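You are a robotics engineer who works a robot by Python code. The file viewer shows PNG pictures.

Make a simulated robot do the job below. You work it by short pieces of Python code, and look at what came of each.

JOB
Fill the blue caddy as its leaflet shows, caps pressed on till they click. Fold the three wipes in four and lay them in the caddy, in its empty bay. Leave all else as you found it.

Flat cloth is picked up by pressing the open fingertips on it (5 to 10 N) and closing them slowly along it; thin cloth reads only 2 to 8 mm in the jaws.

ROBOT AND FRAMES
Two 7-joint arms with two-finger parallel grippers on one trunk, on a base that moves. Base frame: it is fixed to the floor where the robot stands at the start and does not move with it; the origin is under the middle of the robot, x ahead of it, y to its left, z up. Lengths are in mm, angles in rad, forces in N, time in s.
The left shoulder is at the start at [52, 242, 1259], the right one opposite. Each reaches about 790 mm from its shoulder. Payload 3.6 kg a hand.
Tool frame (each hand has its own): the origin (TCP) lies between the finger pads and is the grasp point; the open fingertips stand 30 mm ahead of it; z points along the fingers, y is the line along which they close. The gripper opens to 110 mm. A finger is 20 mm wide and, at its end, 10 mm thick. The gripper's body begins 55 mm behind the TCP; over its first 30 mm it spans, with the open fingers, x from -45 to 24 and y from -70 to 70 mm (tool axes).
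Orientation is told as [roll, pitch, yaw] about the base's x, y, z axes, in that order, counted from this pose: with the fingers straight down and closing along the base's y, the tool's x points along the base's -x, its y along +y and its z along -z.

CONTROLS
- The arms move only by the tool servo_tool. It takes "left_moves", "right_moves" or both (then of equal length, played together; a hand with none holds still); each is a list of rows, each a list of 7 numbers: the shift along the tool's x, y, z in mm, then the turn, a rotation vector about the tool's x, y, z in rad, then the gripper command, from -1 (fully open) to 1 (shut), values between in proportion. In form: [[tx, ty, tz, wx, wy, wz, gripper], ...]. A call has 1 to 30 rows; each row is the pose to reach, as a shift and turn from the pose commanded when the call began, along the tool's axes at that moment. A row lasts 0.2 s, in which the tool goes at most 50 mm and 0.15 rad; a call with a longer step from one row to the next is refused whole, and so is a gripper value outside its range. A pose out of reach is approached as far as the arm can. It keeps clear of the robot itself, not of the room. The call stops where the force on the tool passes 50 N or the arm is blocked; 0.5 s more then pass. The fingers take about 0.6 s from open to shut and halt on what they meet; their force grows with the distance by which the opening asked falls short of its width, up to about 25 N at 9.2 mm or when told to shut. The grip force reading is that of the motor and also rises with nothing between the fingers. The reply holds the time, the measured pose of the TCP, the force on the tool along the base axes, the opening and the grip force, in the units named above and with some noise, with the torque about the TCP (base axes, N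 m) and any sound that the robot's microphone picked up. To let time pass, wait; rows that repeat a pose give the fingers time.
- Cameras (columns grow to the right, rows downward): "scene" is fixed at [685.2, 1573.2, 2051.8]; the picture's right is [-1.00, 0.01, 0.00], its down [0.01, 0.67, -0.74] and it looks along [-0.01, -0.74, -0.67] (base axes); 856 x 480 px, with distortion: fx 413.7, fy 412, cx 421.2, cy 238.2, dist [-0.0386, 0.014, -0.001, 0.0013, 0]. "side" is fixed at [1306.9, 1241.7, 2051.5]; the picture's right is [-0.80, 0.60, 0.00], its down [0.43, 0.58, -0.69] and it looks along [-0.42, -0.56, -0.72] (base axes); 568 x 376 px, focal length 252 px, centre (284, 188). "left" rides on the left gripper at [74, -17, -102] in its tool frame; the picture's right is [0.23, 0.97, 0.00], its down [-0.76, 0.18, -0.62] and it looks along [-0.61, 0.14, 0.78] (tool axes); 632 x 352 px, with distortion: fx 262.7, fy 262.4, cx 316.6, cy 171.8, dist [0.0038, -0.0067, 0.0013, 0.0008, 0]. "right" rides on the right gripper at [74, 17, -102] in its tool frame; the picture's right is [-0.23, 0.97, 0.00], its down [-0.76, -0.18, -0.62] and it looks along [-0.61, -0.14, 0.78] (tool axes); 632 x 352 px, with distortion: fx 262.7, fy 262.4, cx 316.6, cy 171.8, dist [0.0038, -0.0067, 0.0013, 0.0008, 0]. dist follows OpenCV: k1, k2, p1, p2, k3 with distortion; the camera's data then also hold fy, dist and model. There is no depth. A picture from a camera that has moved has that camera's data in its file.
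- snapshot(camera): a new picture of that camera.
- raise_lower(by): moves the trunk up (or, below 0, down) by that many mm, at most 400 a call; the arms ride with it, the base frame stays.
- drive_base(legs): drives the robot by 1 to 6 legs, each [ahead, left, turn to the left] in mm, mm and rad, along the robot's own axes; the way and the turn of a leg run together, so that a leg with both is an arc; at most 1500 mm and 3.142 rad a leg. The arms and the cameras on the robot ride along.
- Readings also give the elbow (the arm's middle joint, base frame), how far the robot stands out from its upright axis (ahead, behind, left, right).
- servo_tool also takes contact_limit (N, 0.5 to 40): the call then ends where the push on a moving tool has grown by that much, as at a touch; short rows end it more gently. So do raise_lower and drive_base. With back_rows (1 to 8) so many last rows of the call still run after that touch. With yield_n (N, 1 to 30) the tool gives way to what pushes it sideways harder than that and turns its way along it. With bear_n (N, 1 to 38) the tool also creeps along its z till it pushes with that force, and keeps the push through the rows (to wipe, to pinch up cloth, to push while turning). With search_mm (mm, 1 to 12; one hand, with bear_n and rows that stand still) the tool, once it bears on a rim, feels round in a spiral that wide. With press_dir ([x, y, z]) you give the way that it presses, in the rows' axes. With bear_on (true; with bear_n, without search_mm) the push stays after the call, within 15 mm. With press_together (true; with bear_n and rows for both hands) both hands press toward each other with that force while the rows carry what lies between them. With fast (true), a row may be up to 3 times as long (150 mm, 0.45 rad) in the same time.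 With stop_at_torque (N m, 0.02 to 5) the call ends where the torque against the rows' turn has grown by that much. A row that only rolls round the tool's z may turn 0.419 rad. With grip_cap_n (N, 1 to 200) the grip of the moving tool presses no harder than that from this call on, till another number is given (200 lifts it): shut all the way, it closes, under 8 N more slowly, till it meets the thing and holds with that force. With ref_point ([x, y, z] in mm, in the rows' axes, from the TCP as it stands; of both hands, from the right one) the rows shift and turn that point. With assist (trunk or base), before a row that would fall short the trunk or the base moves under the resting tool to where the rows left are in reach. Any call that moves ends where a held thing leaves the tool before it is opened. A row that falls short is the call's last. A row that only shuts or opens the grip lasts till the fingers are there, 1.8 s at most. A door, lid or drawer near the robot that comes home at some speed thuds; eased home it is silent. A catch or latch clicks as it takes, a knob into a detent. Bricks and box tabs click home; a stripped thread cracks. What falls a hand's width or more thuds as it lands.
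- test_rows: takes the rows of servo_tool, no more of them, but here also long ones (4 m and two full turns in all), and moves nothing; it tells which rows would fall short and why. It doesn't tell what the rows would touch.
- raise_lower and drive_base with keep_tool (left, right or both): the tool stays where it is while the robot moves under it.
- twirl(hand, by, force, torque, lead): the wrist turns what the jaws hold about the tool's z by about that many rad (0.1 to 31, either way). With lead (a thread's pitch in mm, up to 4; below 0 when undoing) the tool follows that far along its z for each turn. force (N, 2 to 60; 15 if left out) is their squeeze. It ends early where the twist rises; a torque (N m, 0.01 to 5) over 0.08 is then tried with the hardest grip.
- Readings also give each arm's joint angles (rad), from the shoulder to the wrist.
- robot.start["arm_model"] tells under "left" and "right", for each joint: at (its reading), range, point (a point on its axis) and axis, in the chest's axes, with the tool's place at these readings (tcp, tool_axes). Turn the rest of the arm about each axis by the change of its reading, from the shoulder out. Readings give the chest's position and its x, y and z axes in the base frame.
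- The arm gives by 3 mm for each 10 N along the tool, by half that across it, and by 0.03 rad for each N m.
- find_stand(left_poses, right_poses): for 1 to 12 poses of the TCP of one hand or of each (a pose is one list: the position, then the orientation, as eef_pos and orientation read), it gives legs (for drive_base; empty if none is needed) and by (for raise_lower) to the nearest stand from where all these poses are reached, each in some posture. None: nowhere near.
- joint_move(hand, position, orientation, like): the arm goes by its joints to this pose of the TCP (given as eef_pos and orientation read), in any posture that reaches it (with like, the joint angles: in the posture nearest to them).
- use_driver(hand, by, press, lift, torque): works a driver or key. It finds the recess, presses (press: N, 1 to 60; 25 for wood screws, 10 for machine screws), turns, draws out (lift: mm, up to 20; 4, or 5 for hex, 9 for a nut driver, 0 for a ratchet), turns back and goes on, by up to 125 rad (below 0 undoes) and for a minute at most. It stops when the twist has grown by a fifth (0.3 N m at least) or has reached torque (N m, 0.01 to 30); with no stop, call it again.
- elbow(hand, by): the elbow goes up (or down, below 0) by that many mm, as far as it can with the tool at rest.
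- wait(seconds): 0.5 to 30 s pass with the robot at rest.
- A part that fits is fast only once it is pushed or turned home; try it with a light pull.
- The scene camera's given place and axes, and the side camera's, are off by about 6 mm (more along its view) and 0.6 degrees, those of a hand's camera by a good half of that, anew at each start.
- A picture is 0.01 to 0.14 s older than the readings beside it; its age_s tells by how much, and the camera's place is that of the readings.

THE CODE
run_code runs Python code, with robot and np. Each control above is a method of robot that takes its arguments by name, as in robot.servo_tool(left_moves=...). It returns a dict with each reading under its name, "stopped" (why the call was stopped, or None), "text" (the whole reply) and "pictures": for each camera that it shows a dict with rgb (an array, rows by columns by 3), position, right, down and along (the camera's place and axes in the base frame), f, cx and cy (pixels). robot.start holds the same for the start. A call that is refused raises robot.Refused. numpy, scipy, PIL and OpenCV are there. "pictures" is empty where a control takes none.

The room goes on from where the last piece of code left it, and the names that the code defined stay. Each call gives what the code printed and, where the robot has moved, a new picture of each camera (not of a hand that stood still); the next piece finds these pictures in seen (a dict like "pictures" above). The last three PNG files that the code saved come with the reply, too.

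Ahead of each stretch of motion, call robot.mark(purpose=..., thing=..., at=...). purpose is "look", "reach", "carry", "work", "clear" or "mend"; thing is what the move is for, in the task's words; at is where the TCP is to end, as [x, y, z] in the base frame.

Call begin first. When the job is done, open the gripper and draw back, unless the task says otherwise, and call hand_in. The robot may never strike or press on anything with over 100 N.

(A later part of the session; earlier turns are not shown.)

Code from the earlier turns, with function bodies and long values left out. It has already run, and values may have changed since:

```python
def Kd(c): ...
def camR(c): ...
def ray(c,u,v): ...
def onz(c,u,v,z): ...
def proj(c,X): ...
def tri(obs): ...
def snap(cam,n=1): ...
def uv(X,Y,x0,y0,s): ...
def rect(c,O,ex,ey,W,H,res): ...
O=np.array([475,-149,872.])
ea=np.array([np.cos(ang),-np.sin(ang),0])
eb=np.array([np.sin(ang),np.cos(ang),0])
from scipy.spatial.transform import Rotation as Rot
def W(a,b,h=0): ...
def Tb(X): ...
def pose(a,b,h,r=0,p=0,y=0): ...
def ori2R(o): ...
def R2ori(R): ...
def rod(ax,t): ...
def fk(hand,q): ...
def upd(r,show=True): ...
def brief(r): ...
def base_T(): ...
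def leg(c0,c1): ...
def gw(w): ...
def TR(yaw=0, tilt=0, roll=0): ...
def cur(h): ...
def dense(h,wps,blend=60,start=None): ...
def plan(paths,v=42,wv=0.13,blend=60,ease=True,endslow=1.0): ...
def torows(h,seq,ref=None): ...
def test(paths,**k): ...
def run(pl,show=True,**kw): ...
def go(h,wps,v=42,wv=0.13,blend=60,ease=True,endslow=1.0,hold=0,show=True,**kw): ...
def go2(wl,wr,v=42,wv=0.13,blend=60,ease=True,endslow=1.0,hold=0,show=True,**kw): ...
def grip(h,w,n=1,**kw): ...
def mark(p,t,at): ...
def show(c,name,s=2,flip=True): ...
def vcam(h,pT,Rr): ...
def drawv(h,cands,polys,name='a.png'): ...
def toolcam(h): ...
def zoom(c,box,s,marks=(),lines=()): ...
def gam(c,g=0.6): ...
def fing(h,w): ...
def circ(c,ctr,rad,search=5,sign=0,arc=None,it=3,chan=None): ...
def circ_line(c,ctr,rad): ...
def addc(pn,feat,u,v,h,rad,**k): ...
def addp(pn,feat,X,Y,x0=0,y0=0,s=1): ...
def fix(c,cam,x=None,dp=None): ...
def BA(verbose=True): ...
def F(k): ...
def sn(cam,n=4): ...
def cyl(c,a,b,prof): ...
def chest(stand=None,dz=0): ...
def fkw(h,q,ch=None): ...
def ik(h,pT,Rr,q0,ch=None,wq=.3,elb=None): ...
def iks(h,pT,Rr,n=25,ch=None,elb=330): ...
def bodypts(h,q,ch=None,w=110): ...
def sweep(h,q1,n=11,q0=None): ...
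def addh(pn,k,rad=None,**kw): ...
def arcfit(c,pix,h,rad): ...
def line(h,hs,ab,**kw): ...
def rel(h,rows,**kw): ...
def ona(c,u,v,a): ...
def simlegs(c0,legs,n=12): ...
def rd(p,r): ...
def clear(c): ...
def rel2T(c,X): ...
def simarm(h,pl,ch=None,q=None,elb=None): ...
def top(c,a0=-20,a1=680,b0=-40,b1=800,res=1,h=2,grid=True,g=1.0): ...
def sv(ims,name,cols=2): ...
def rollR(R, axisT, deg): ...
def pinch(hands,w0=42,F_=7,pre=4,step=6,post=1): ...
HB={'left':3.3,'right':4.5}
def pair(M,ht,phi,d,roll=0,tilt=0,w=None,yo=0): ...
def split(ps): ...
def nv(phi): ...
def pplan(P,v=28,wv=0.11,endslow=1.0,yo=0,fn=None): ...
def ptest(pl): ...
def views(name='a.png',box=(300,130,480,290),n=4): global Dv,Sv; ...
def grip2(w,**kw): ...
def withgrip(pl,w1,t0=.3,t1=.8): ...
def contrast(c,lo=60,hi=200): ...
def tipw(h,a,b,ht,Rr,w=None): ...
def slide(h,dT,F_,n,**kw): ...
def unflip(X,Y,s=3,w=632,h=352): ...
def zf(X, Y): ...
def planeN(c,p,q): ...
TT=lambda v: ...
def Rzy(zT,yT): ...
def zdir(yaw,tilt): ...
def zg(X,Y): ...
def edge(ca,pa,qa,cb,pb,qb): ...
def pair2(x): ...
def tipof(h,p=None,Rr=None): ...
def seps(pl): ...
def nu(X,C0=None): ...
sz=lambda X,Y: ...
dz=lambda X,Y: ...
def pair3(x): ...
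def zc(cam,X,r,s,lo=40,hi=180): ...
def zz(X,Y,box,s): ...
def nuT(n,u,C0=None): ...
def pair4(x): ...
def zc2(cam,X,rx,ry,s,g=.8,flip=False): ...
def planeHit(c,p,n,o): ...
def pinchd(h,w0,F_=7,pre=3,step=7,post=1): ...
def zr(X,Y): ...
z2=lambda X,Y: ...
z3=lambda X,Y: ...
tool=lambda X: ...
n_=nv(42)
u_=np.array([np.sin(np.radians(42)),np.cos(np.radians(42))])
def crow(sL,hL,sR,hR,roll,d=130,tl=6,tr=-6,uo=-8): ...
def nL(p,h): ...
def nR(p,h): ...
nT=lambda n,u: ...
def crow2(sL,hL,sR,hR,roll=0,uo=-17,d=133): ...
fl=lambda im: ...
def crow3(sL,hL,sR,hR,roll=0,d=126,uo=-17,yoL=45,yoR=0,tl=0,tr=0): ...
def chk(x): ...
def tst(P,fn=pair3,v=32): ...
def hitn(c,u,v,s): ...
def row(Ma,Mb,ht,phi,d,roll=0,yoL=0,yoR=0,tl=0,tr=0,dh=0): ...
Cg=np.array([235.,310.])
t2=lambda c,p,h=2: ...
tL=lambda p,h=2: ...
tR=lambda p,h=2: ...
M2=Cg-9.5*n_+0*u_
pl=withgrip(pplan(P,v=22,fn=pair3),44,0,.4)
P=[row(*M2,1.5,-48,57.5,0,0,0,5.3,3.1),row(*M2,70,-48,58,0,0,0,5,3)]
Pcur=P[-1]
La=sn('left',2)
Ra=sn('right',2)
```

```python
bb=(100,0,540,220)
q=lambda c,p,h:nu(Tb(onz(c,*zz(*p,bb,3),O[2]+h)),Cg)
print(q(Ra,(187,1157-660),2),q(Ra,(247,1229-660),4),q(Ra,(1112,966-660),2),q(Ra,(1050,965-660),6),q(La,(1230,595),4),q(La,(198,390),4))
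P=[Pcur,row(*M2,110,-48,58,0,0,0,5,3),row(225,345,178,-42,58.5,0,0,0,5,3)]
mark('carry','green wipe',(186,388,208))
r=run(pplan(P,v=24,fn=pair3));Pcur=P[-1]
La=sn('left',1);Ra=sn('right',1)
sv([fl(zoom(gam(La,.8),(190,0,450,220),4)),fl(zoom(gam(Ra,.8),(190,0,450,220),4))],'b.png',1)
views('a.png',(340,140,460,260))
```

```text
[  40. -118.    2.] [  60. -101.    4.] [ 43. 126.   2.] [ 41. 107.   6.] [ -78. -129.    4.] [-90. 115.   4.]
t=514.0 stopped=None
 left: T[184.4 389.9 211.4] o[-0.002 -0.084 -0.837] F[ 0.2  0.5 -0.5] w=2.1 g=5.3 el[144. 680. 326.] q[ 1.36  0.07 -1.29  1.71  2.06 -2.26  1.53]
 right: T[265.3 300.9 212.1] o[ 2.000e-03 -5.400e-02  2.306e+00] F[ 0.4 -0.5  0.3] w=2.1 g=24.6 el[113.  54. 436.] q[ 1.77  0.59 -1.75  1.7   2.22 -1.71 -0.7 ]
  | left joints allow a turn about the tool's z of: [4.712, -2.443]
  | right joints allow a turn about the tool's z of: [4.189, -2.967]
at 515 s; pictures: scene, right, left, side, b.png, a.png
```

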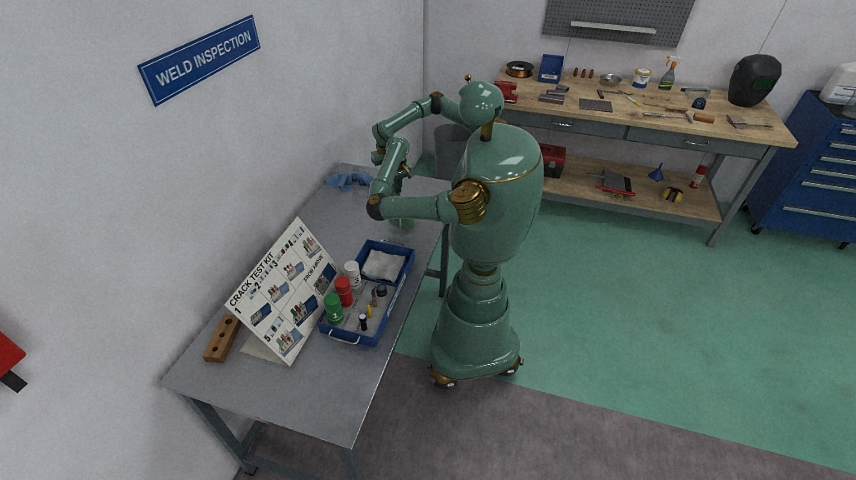

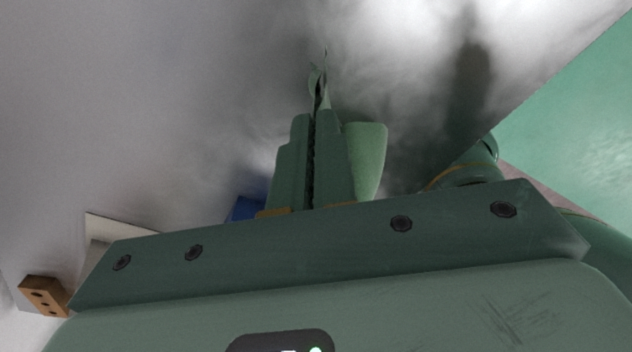

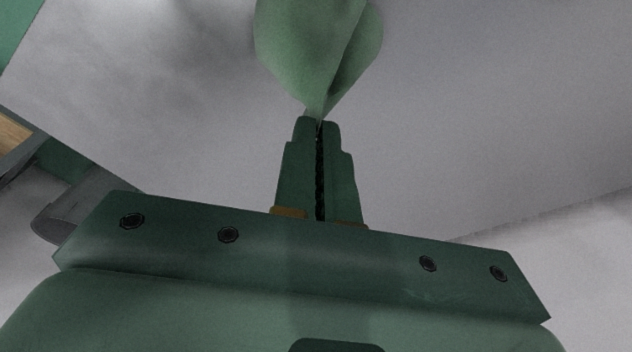

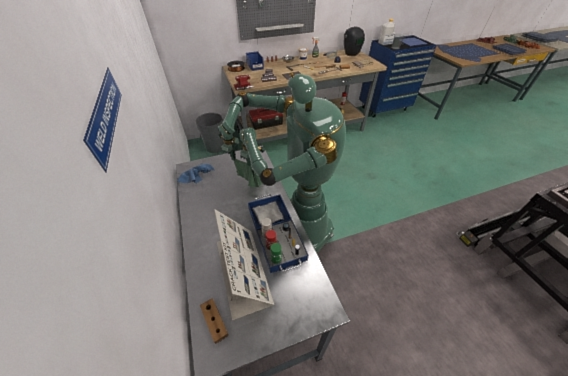

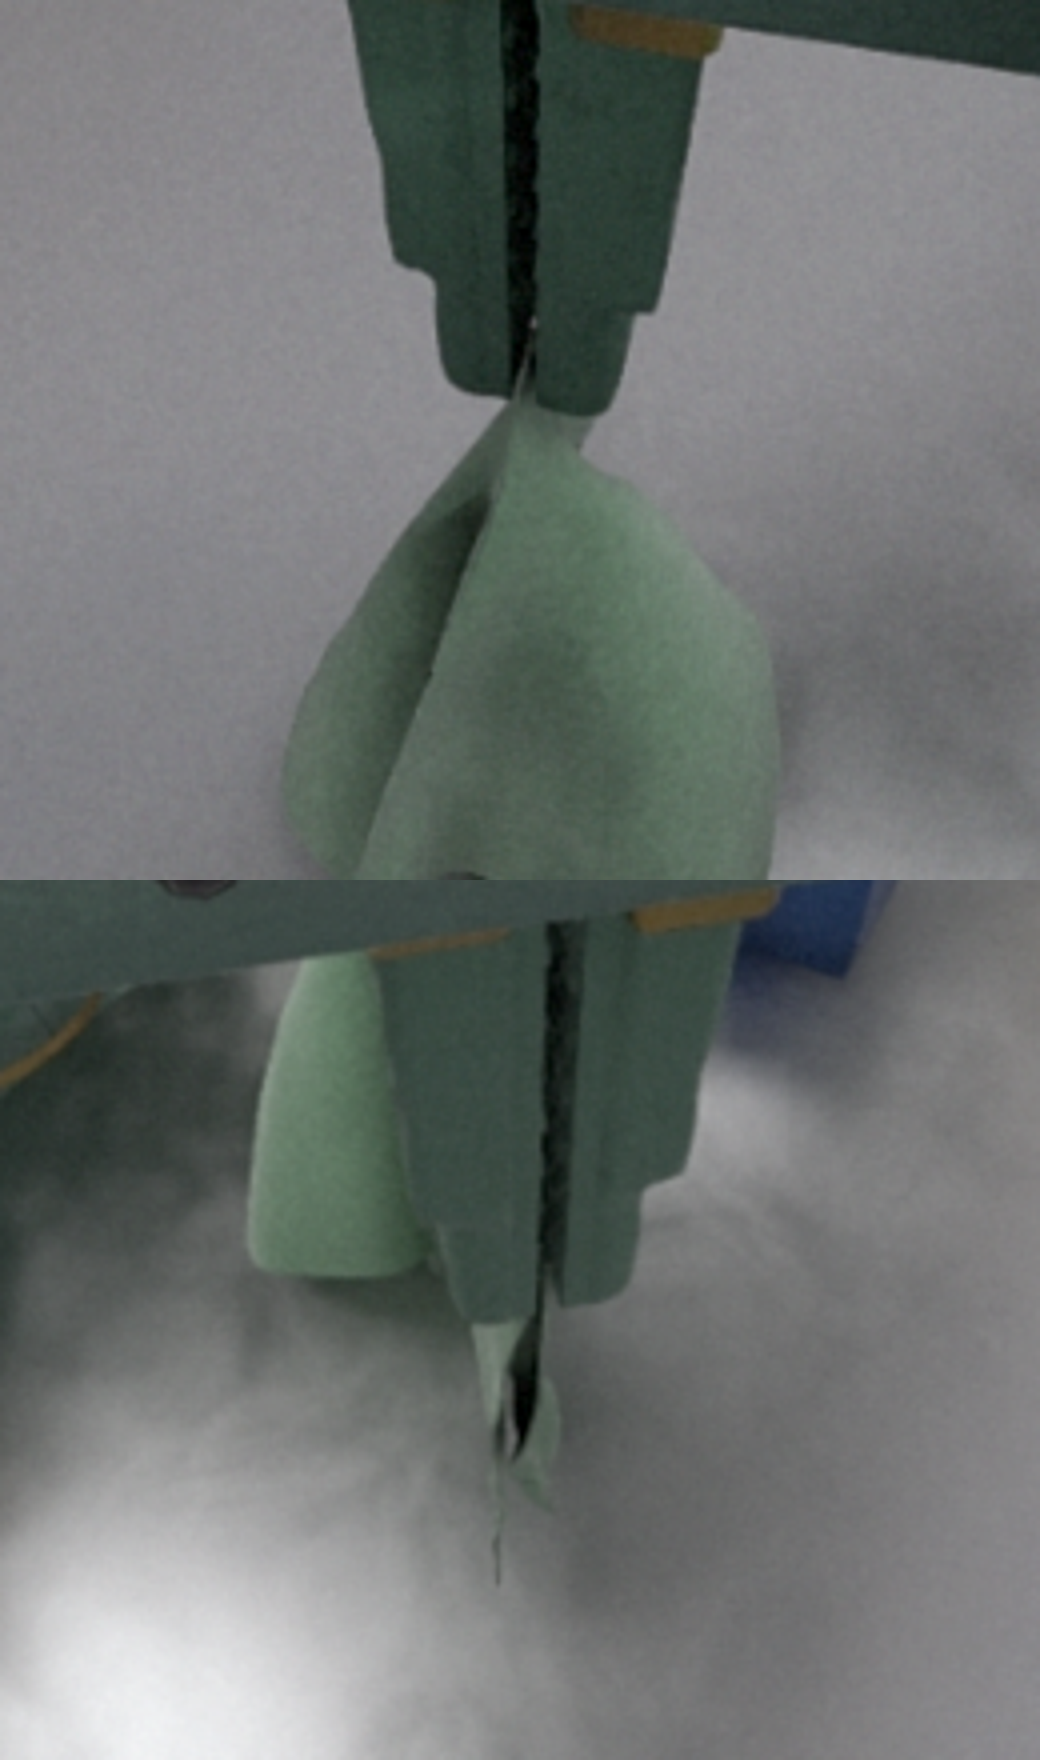

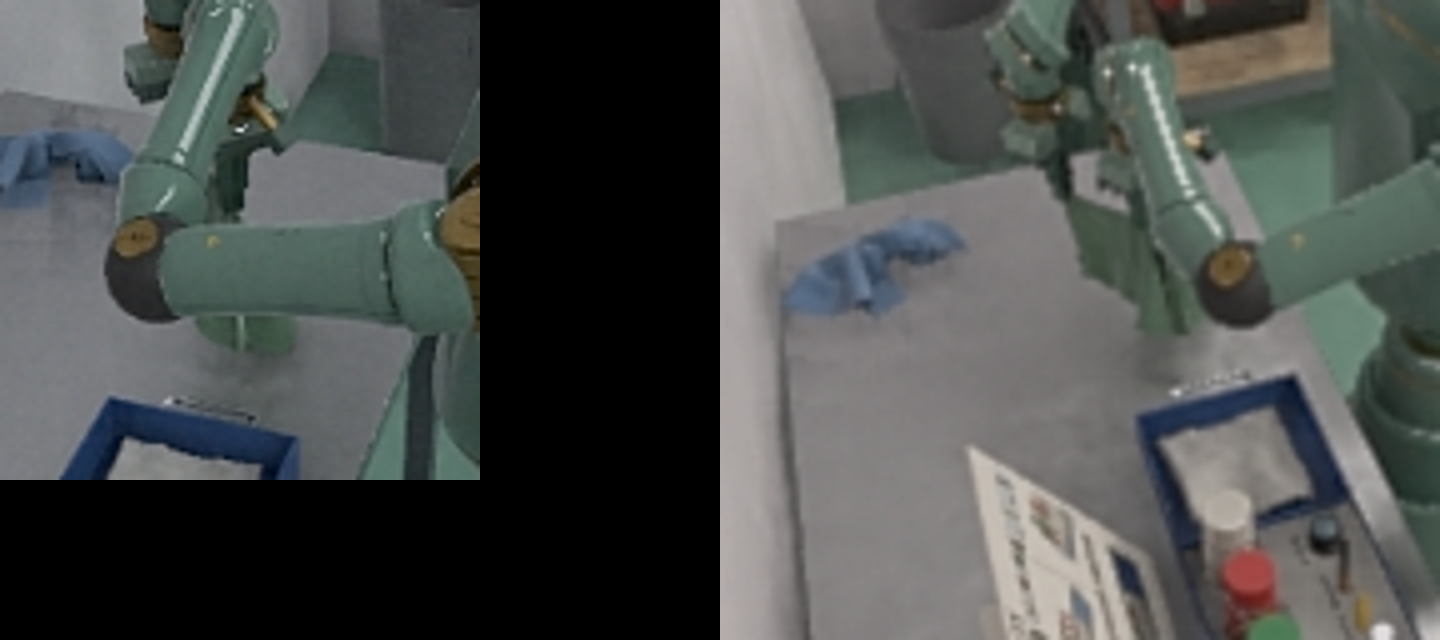

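```python
La=sn('left',2);Ra=sn('right',2);Dv=sn('side',5);Sv=sn('scene',4)
sv([fl(zoom(gam(La,.8),(220,0,420,140),5)),fl(zoom(gam(Ra,.7),(270,30,410,150),6))],'b.png',2)
sv([zoom(gam(Dv,.7),(222,145,272,195),16),zoom(gam(Sv,.7),(370,165,430,240),11)],'a.png')
```

```text
at 515 s; pictures: b.png, a.png
```

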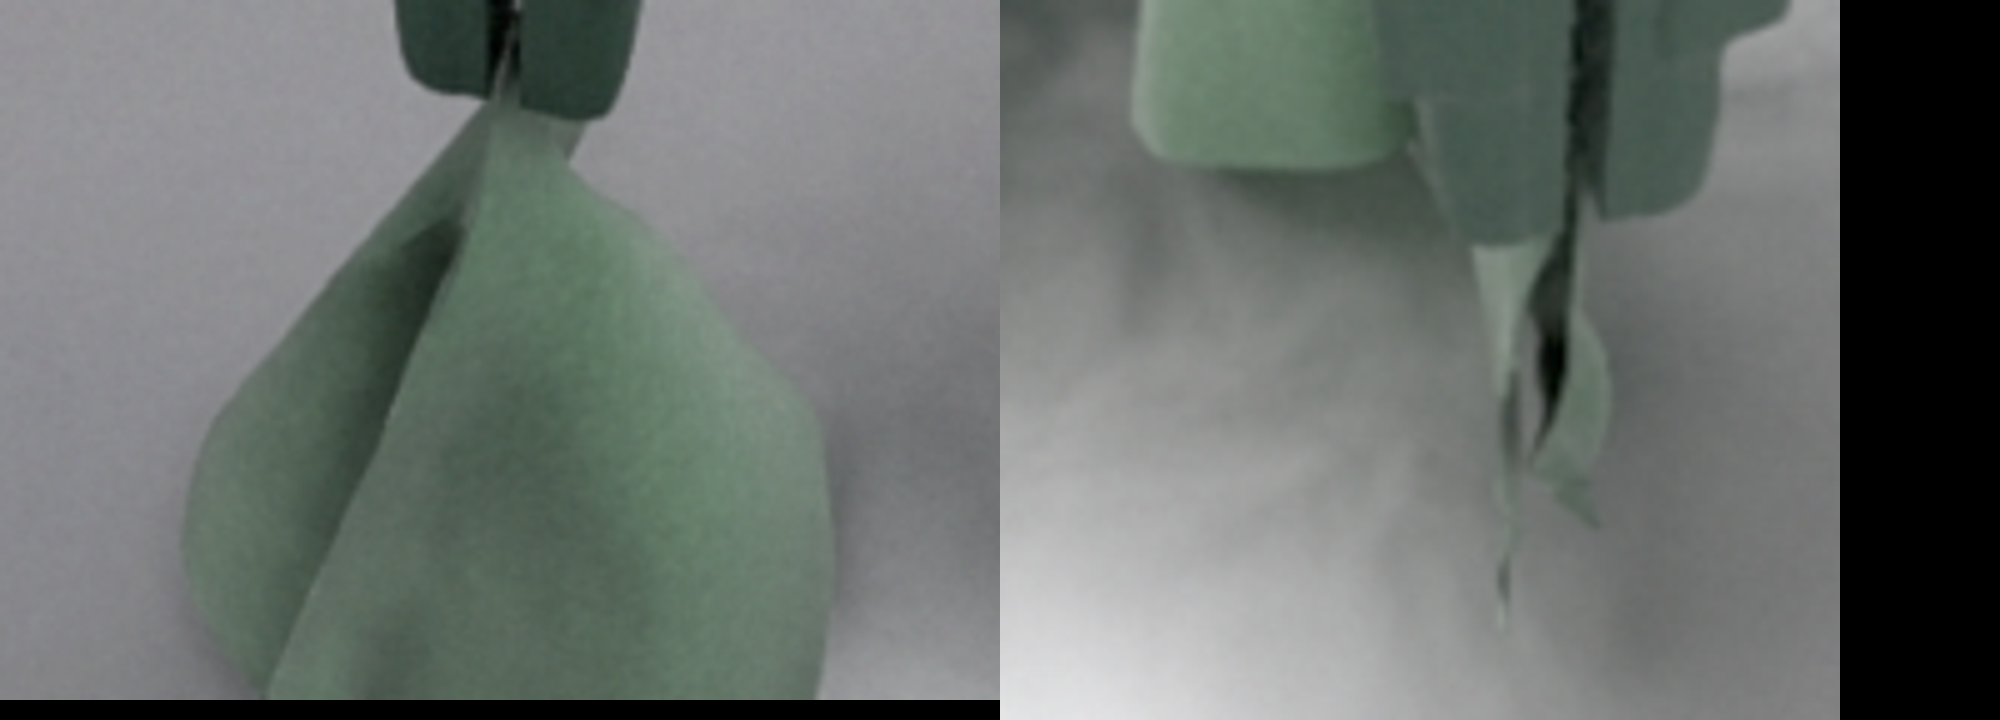

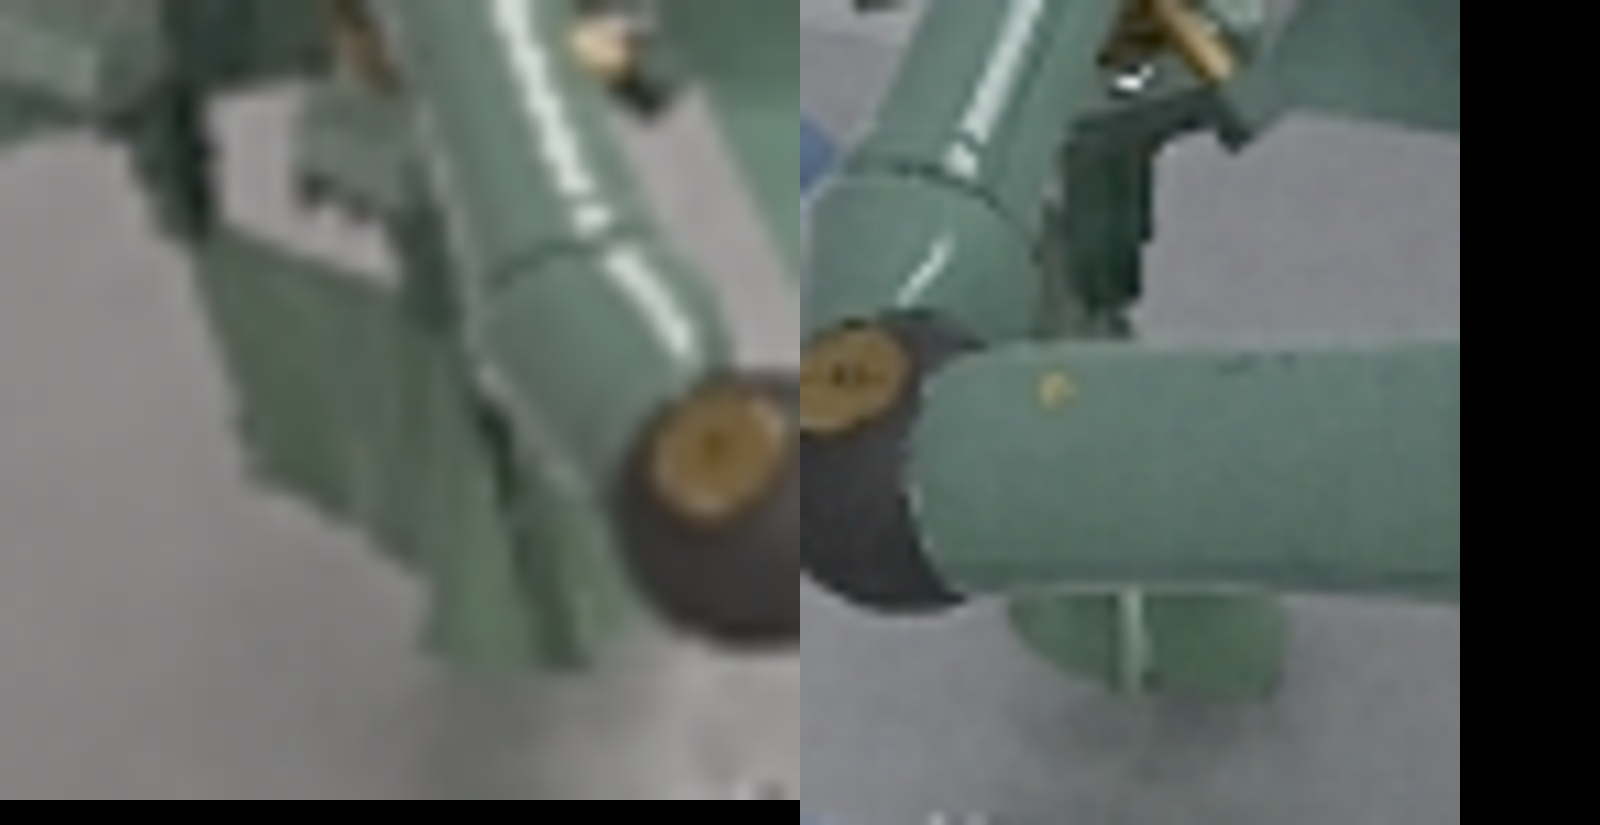

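```python
Mh=np.array([225.,345.]);uh=np.array([np.sin(np.radians(-42)),np.cos(np.radians(-42))]);nh=nv(-42)
loc=lambda X:np.array([(Tb(X)[:2]-Mh)@uh,(Tb(X)[:2]-Mh)@nh,Tb(X)[2]]).round()
sd=lambda x,y:(Dv,222+x/16-.5,145+y/16-.5);sc=lambda x,y:(Sv,370+(x-800)/11-.5,165+y/11-.5)
for a_,b_ in [((585,660),(1135,690)),((425,645),(1015,615)),((630,620),(1280,690))]:
    X,e=tri([sd(*a_),sc(*b_)]);print(loc(X),np.round(e))
def hitp(o3,off=0):
    o,r=ray(*o3);oT=Tb(o);rT=np.array([r@ea,r@eb,r[2]]);t=(off-(oT[:2]-Mh)@nh)/(rT[:2]@nh);return loc(W(*(oT+t*rT)))
for p in [(200,235),(240,470),(340,515),(420,580),(430,340),(585,660)]: print(p,hitp(sd(*p)))
sv([fl(zoom(gam(La,.8),(0,0,632,352),3))],'b.png',1)
```

```text
[119.  18.  39.] [1. 1.]
[60. 45. 43.] [2. 2.]
[ 89. -56. -14.] [1. 1.]
(200, 235) [-59.   0. 179.]
(240, 470) [-62.   0.  52.]
(340, 515) [-12.   0.  48.]
(420, 580) [25.  0. 27.]
(430, 340) [ 48.   0. 168.]
(585, 660) [105.   0.  18.]
at 515 s; pictures: b.png
```

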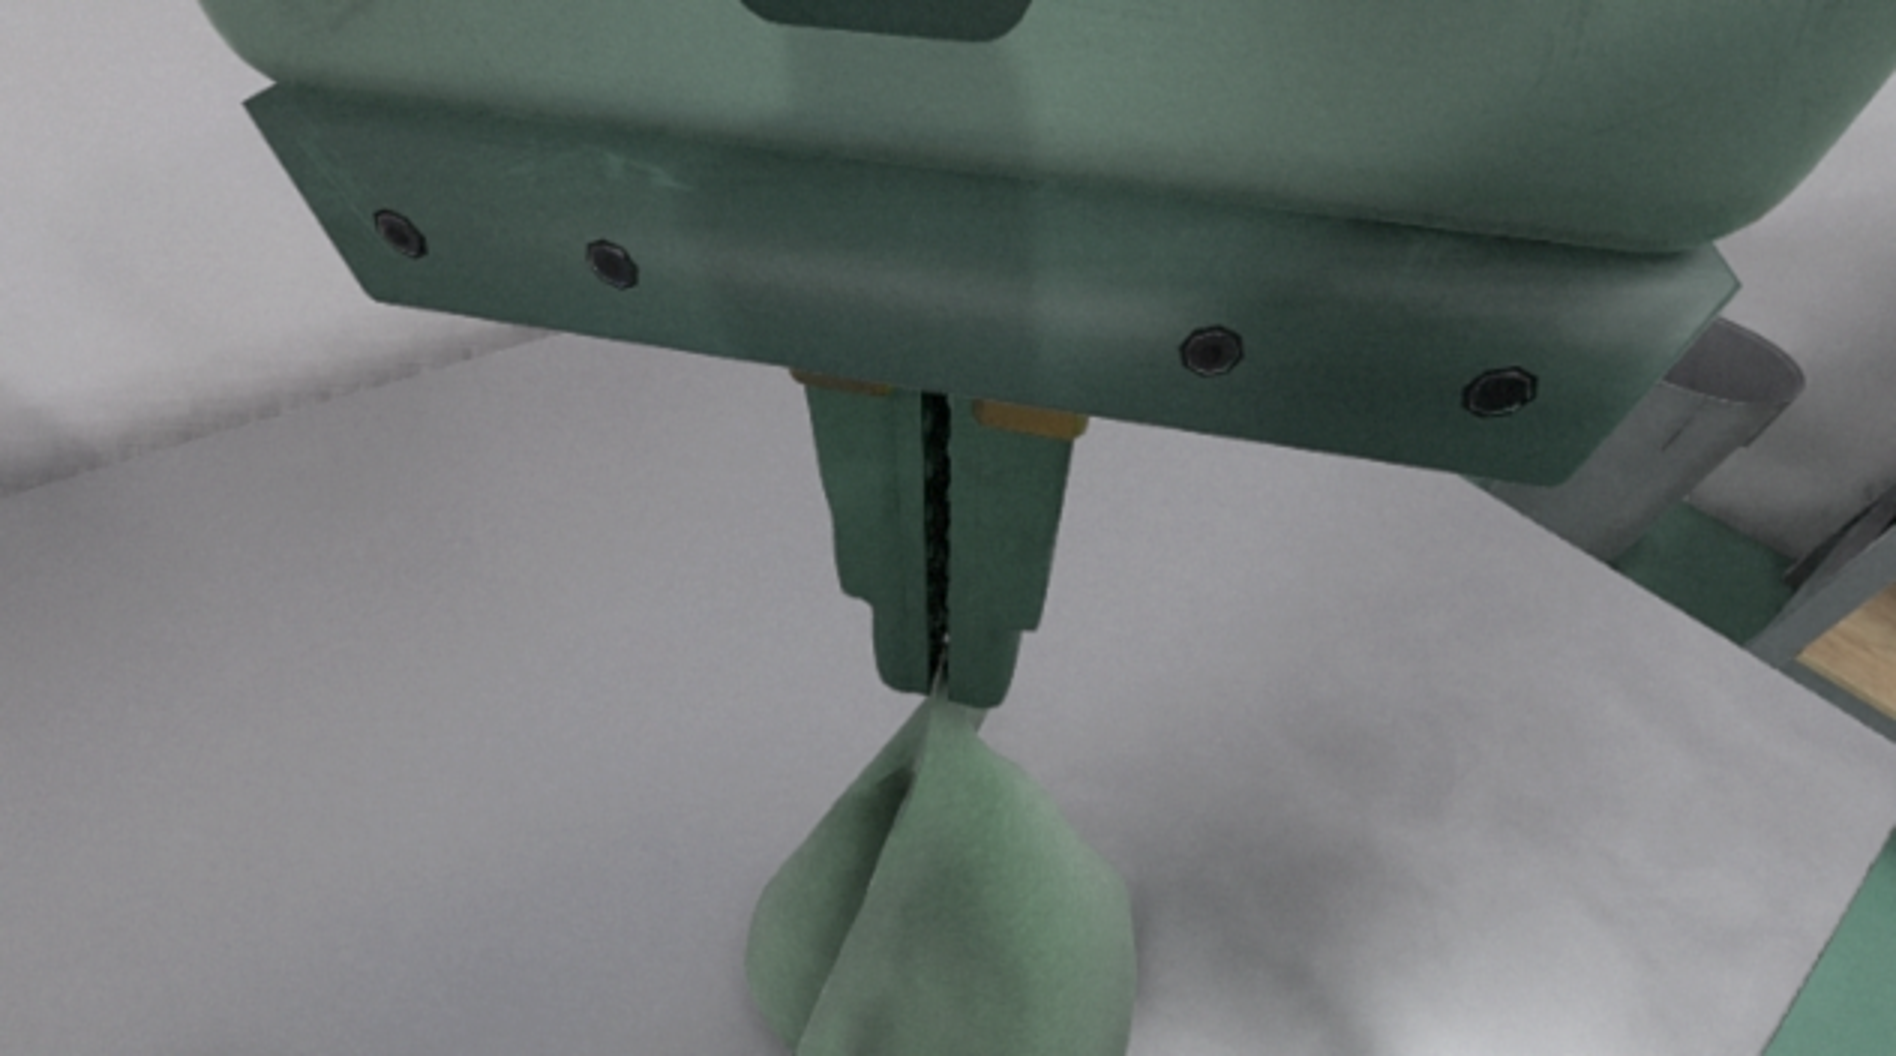

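```python
Mend=np.array([140.,312.]);rw=lambda s,ht,roll=0:row(*(Mend+s*nh),ht,-42,58.5,roll,0,0,5,3)
P=[Pcur,rw(170,170,12),rw(176,150,14)]
P2=[P[-1],rw(160,135,14),rw(126,119,13),rw(84,89,12),rw(36,43,10),rw(0,11,8)]
if ptest(pplan(P+P2[1:],v=26,fn=pair3)):
    mark('mend','green wipe',(101,355,40))
    run(pplan(P,v=26,fn=pair3),False)
    r=run(pplan(P2,v=20,fn=pair3));Pcur=P2[-1]
    La=sn('left',2);Ra=sn('right',2)
    sv([fl(zoom(La,(0,0,632,352),2)),fl(zoom(Ra,(0,0,632,352),2))],'b.png',1)
    views('a.png')
```

```text
15 rows: every row is in reach
t=519.8 stopped=None
 left: T[ 96.2 354.2  43.7] o[ 0.143 -0.084 -0.854] F[0.4 0.5 0.9] w=2.1 g=5.0 el[ 82. 637. 215.] q[ 0.98 -0.06 -1.56  1.68  1.49 -2.17  1.6 ]
 right: T[177.  263.7  45.2] o[-0.142 -0.05   2.306] F[ 0.1 -0.4  1. ] w=2.1 g=25.0 el[ 59.  -9. 340.] q[ 1.38  0.83 -1.85  2.01  1.5  -1.28 -0.66]
  | left joints allow a turn about the tool's z of: [4.538, -1.396]
  | right joints allow a turn about the tool's z of: [3.665, -2.269]
at 520 s; pictures: scene, right, left, side, b.png, a.png
```

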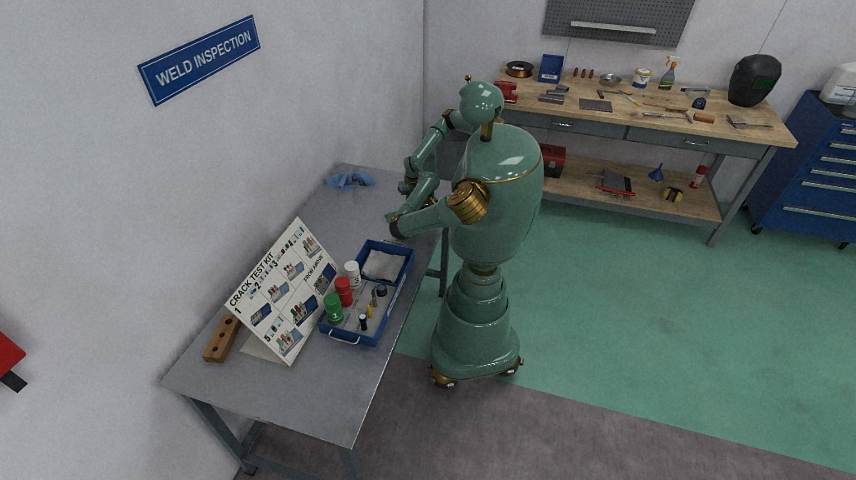

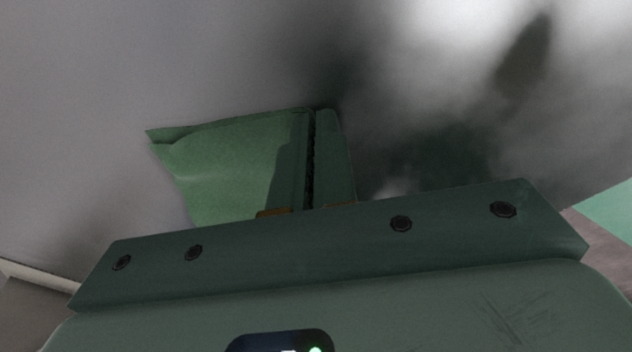

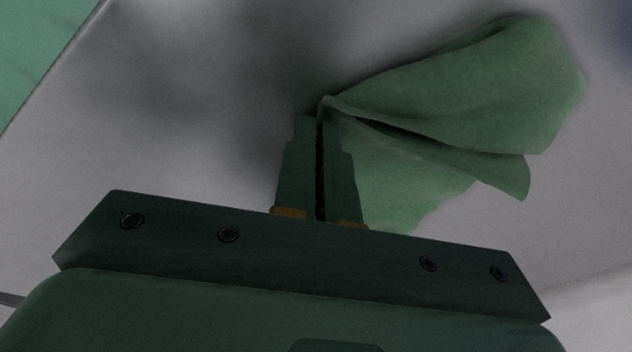

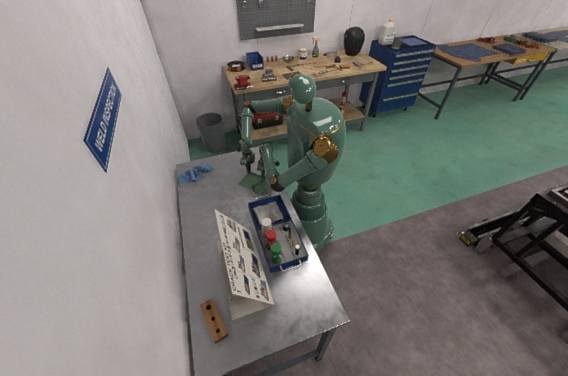

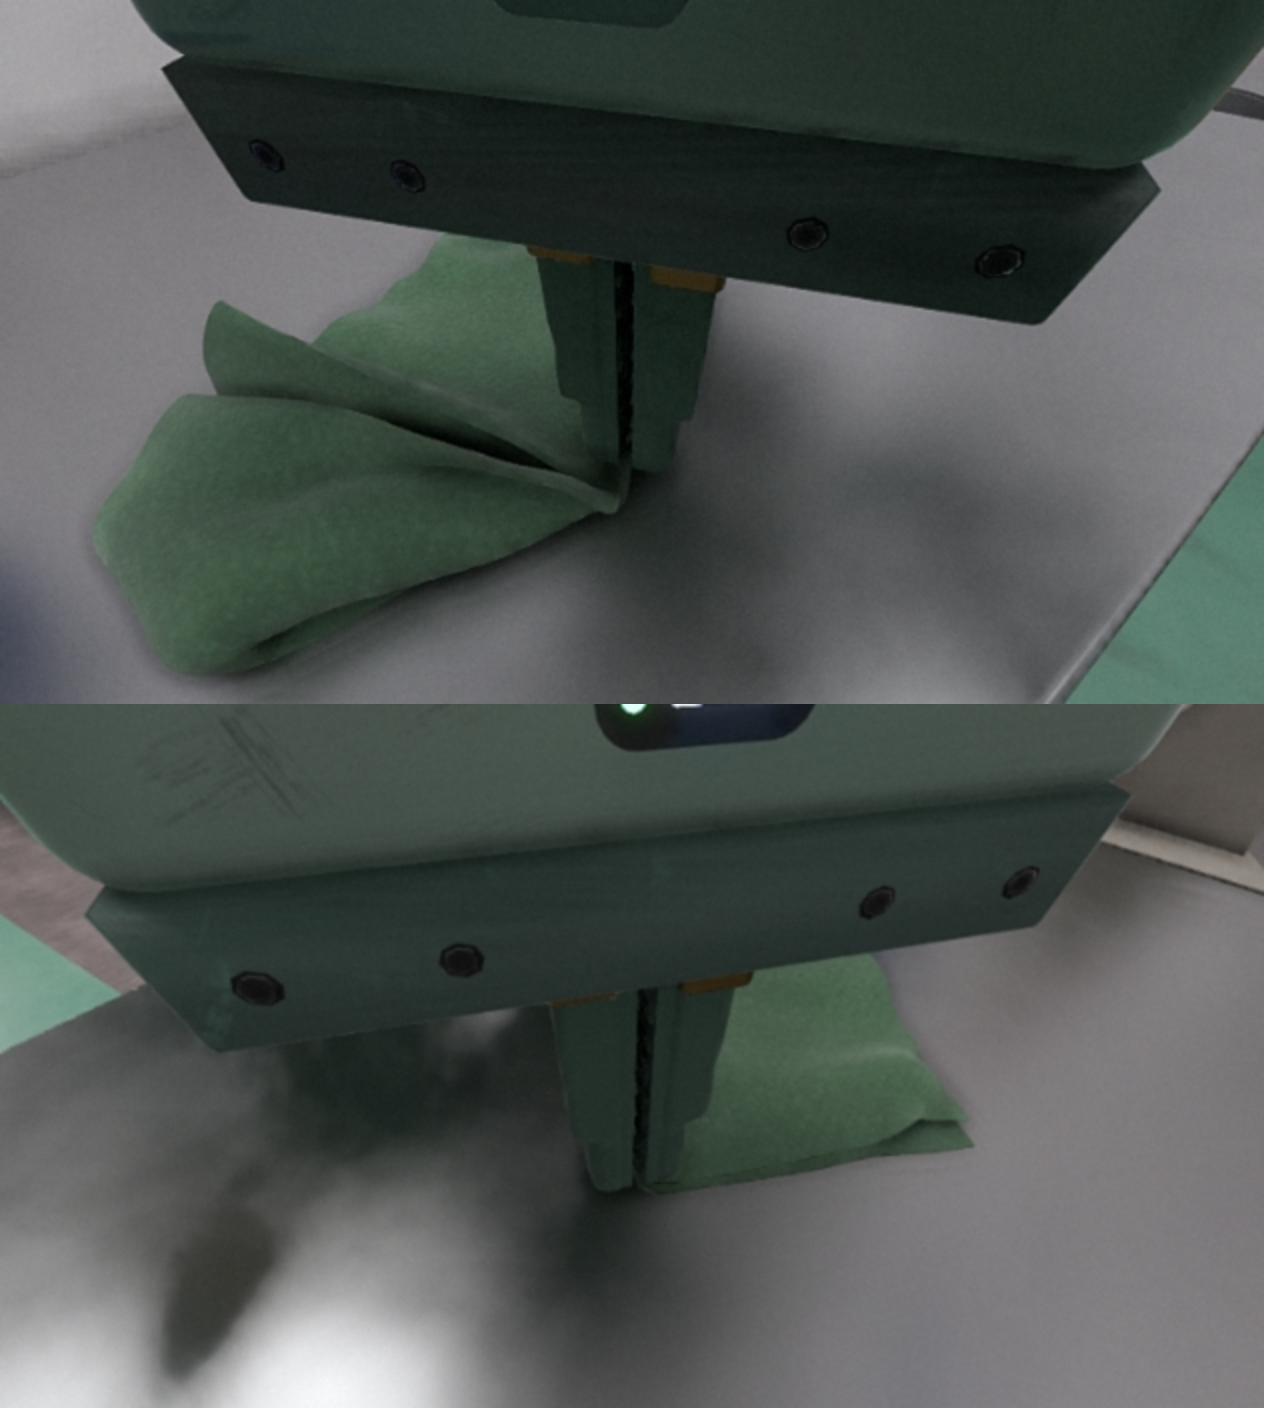

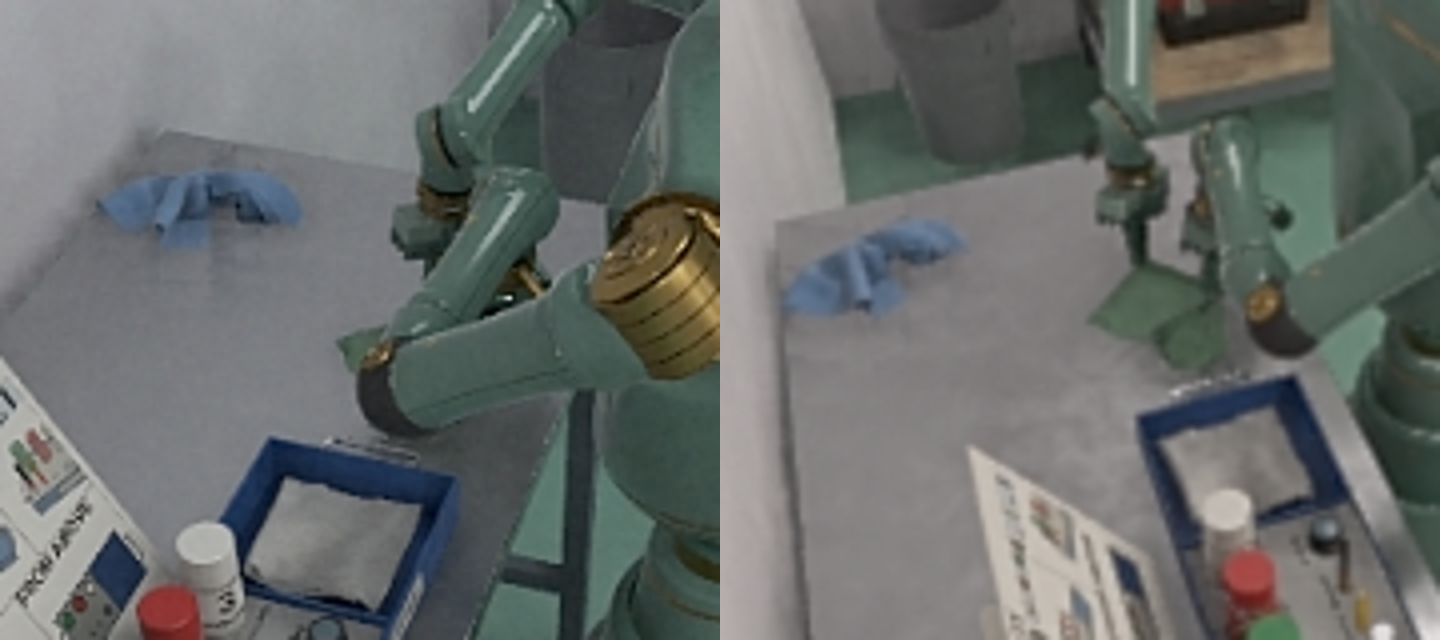

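```python
t2=lambda c,p,h=2:Tb(onz(c,*unflip(*p,2),O[2]+h))
A_=tipof('right')[:2]
lc=lambda X:np.array([(X[:2]-A_)@nh,(X[:2]-A_)@uh,X[2]]).round()
for nm,p,h in [('c1',(973,1146),1),('c2',(965,1118),8),('ruffle',(922,1119),10),('edge top',(860,1150),4),('edge low',(860,1160),1),('side',(915,1052),8),('side2',(872,955),3)]: print(nm,lc(t2(Ra,(p[0],p[1]-704),h)))
def pair5(x):
    Ma,Mb,ht,phi,d,roll,lL,lR,yL,yR,dh=x
    p=np.radians(phi);u=np.array([np.sin(p),np.cos(p),0]);n=np.array([np.cos(p),-np.sin(p),0]);out=[]
    for h,s,ln,yo in(('left',1,lL,yL),('right',-1,lR,yR)):
        Rr=rollR(rollR(TR(-90*s-phi+yo,0),n,-s*ln),u,-roll)
        z=Rr[:,2];zT=np.array([z@ea,z@eb,z[2]])
        tip=np.array([Ma,Mb,ht+s*dh/2+HB[h]])+s*d*u
        out.append((tuple(tip-30*zT),Rr,None))
    return out
x=pair5([0,0,0,48,60,-3,8,8,0,90,0])
for k in x: z=k[1][:,2];print(np.round([np.array([z@ea,z@eb])@nh,np.array([z@ea,z@eb])@uh,z[2]],2))
print(np.degrees(Rot.from_matrix(x[1][1].T@cur('right')[1]).magnitude()))
```

```text
c1 [124.  -6.   1.]
c2 [122.   2.   8.]
ruffle [103.   3.  10.]
edge top [78. -2.  4.]
edge low [79. -4.  1.]
side [123.  34.   8.]
side2 [148. 103.   3.]
[-0.14  0.05 -0.99]
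[ 0.14  0.05 -0.99]
0.23942558656301136
at 520 s; pictures: none, as the robot has not moved
```

```python
def Lpose(pt,ht,w,lean=6,yo=0):
    Rr=pair5([0,0,0,48,60,0,lean,0,yo,0,0])[0][1];return tipw('left',pt[0],pt[1],ht,Rr,w)
pc=A_+112*nh+18*uh
mark('mend','green wipe',(*pc,60))
grip('left',17)
tl=tipof('left');Rl=cur('left')[1]
wps=[tipw('left',tl[0]-4,tl[1]+2,50,Rl,20),tipw('left',175,410,80,TR(-90,5),30),Lpose(pc+10*uh,62,38),Lpose(pc,28,38)]
pl=plan({'left':wps},34,.125,30)
if ptest(pl):
    r=run(pl)
    La=sn('left');Ra=sn('right')
    sv([fl(zoom(gam(La,.8),(160,10,560,220),4)),fl(zoom(gam(Ra,.8),(90,10,490,220),4))],'b.png',1)
```

```text
t=520.4 stopped=None
 left: T[ 96.6 354.6  43.6] o[ 0.143 -0.084 -0.854] F[ 0.3 -0.   0.5] w=17.0 g=0.1 el[ 82. 637. 215.] q[ 0.98 -0.06 -1.56  1.68  1.49 -2.17  1.59]
 right: T[177.4 263.9  45.4] o[-0.14  -0.05   2.306] F[ 0.3 -0.3  0.8] w=2.1 g=25.2 el[ 59.  -9. 340.] q[ 1.39  0.83 -1.85  2.01  1.5  -1.28 -0.66]
  | left joints allow a turn about the tool's z of: [4.538, -1.396]
17 rows: every row is in reach
t=524.2 stopped=None
 left: T[252.6 358.6  61.1] o[-2.000e-03 -1.070e-01 -2.408e+00] F[0.6 0.6 0.2] w=37.2 g=0.0 el[ 96. 606. 246.] q[ 1.04 -0.18 -1.1   1.01  1.52 -2.02 -0.72]
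 right: T[177.2 264.2  45.3] o[-0.14  -0.05   2.306] F[ 0.1 -0.4  0.9] w=2.1 g=25.1 el[ 59.  -9. 340.] q[ 1.38  0.83 -1.85  2.01  1.5  -1.28 -0.66]
  | left joints allow a turn about the tool's z of: [2.269, -3.665]
at 524 s; pictures: scene, left, side, b.png
```

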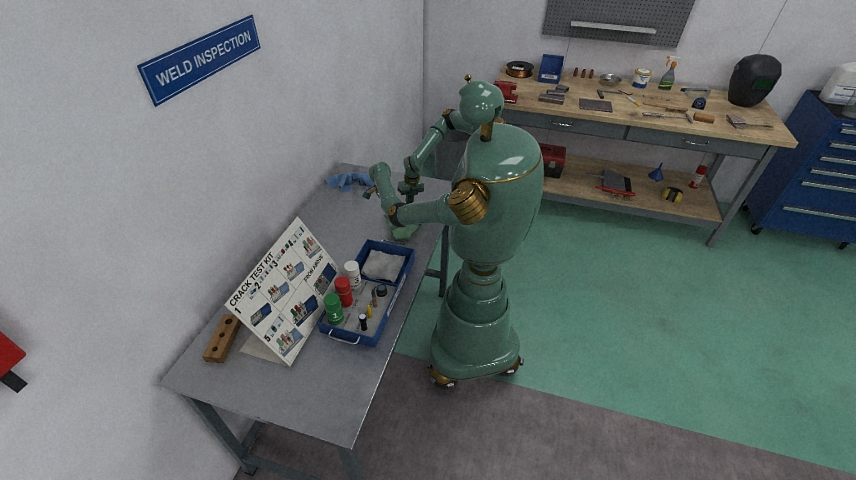

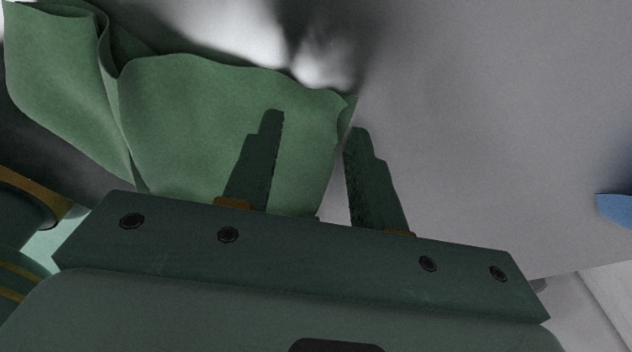

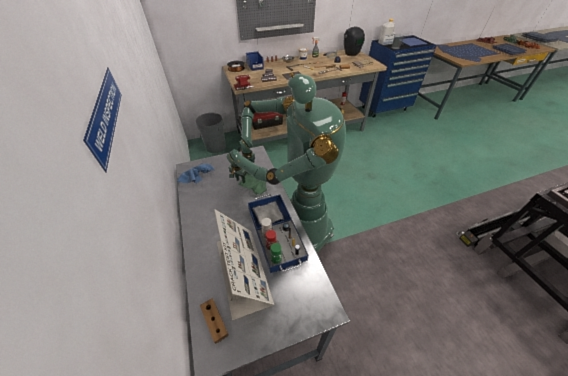

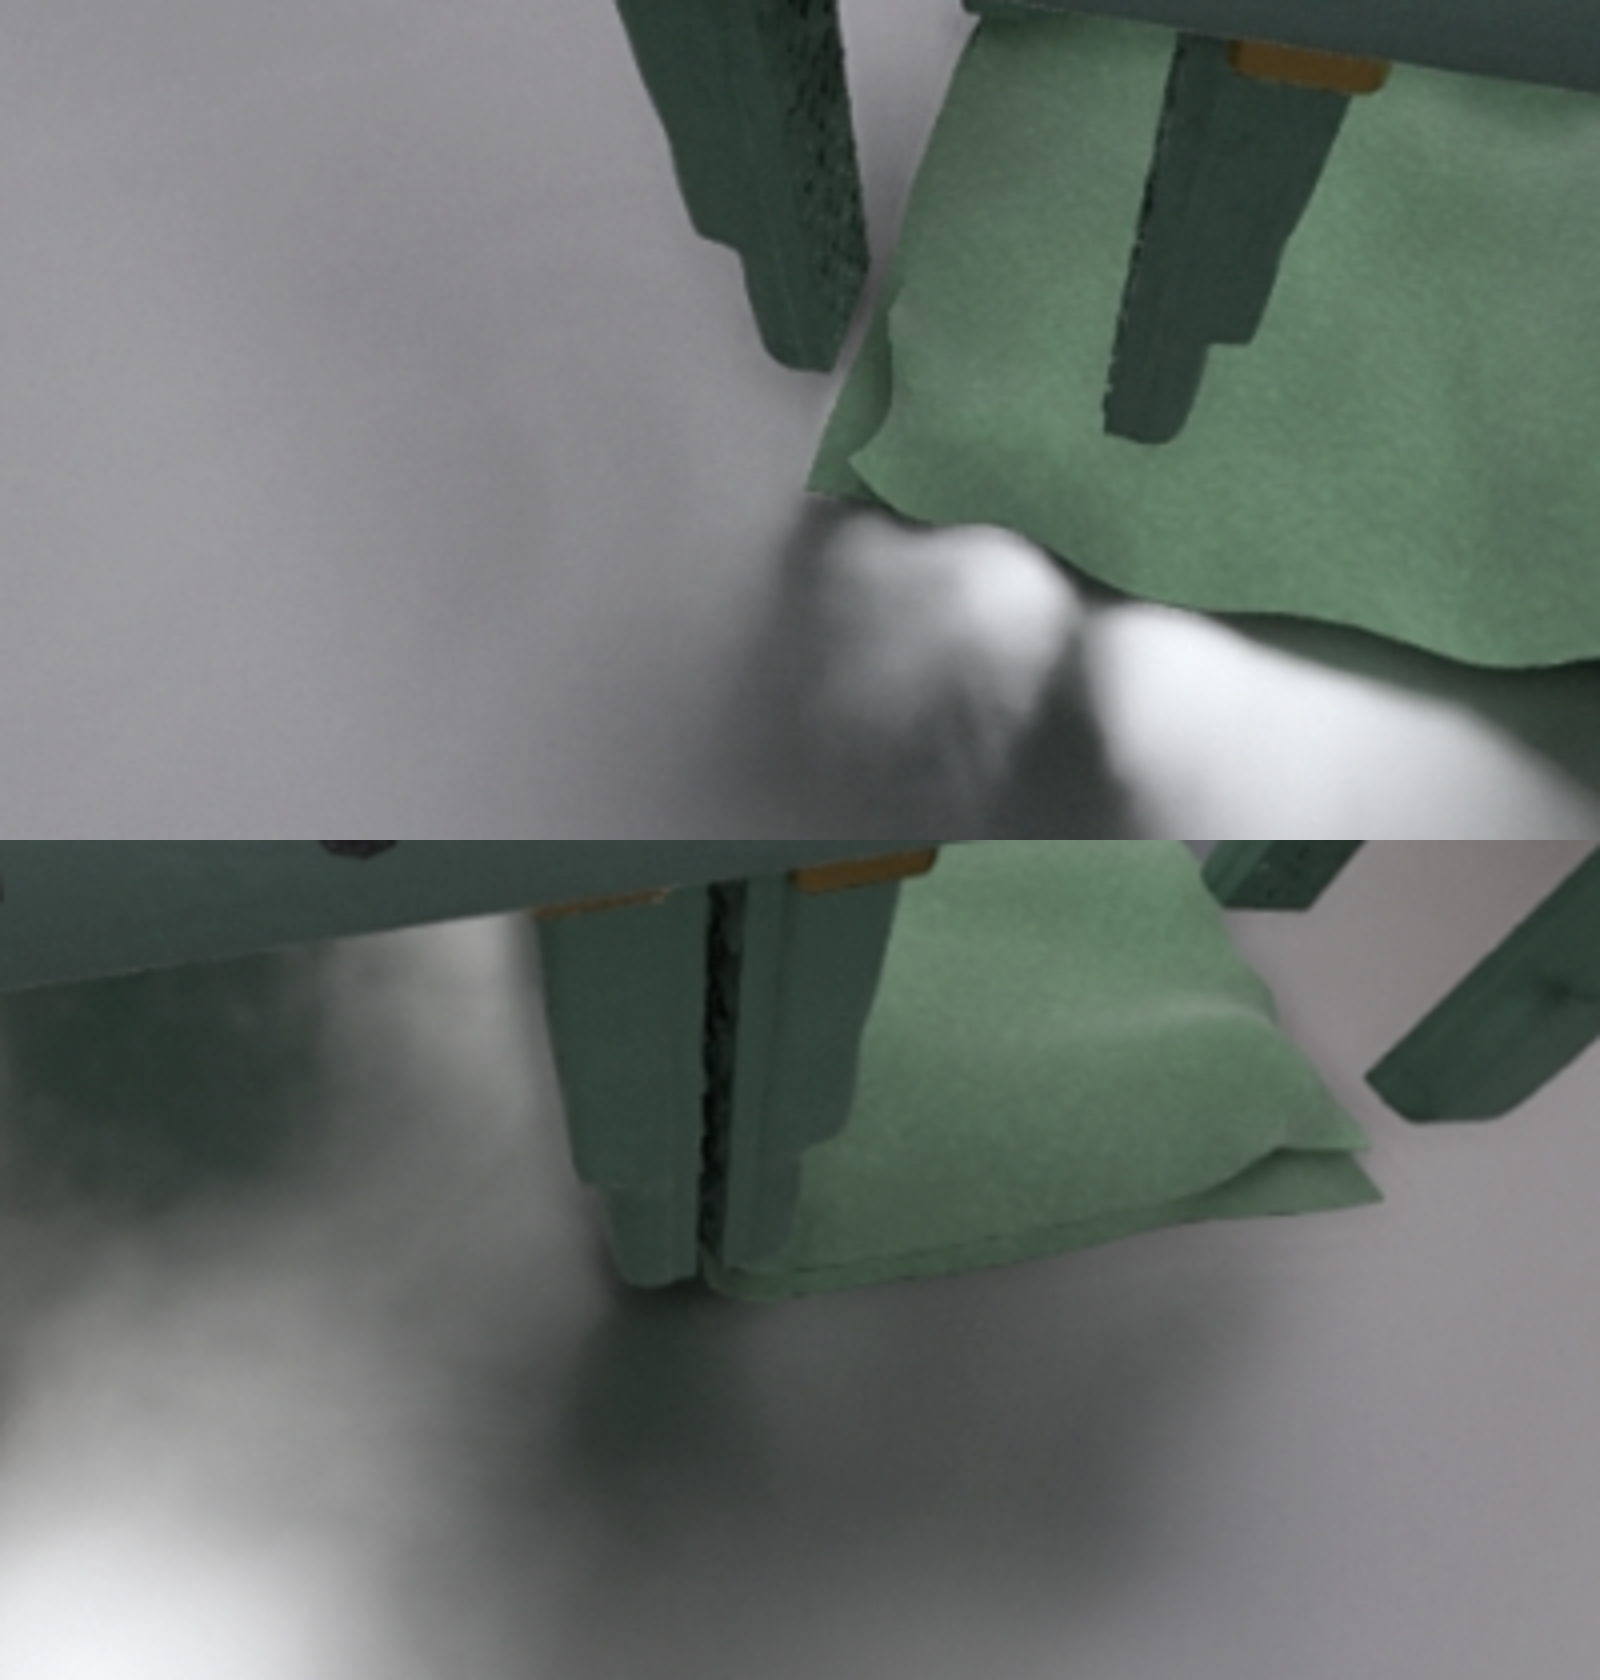

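```python
bL=(160,10,560,220)
qL=lambda p,h:lc(Tb(onz(La,*zz(*p,bL,4),O[2]+h)))
for nm,p,h in [('c1',(805,490),1),('c1 side',(875,503),1),('c2',(850,460),6),('top edge',(890,400),9),('low edge',(850,385),1),('low edge2',(885,305),1),('side',(1000,525),6),('side2',(1200,610),4),('side3',(1500,665),6)]: print(nm,qL(p,h))
print(lc(tipof('left')))
```

```text
c1 [123.  -5.   1.]
c1 side [122.   6.   1.]
c2 [119.   1.   6.]
top edge [109.   5.   9.]
low edge [102.  -4.   1.]
low edge2 [84. -3.  1.]
side [124.  26.   6.]
side2 [129.  57.   4.]
side3 [128.  98.   6.]
[112.  18.  28.]
at 524 s; pictures: none, as the robot has not moved
```

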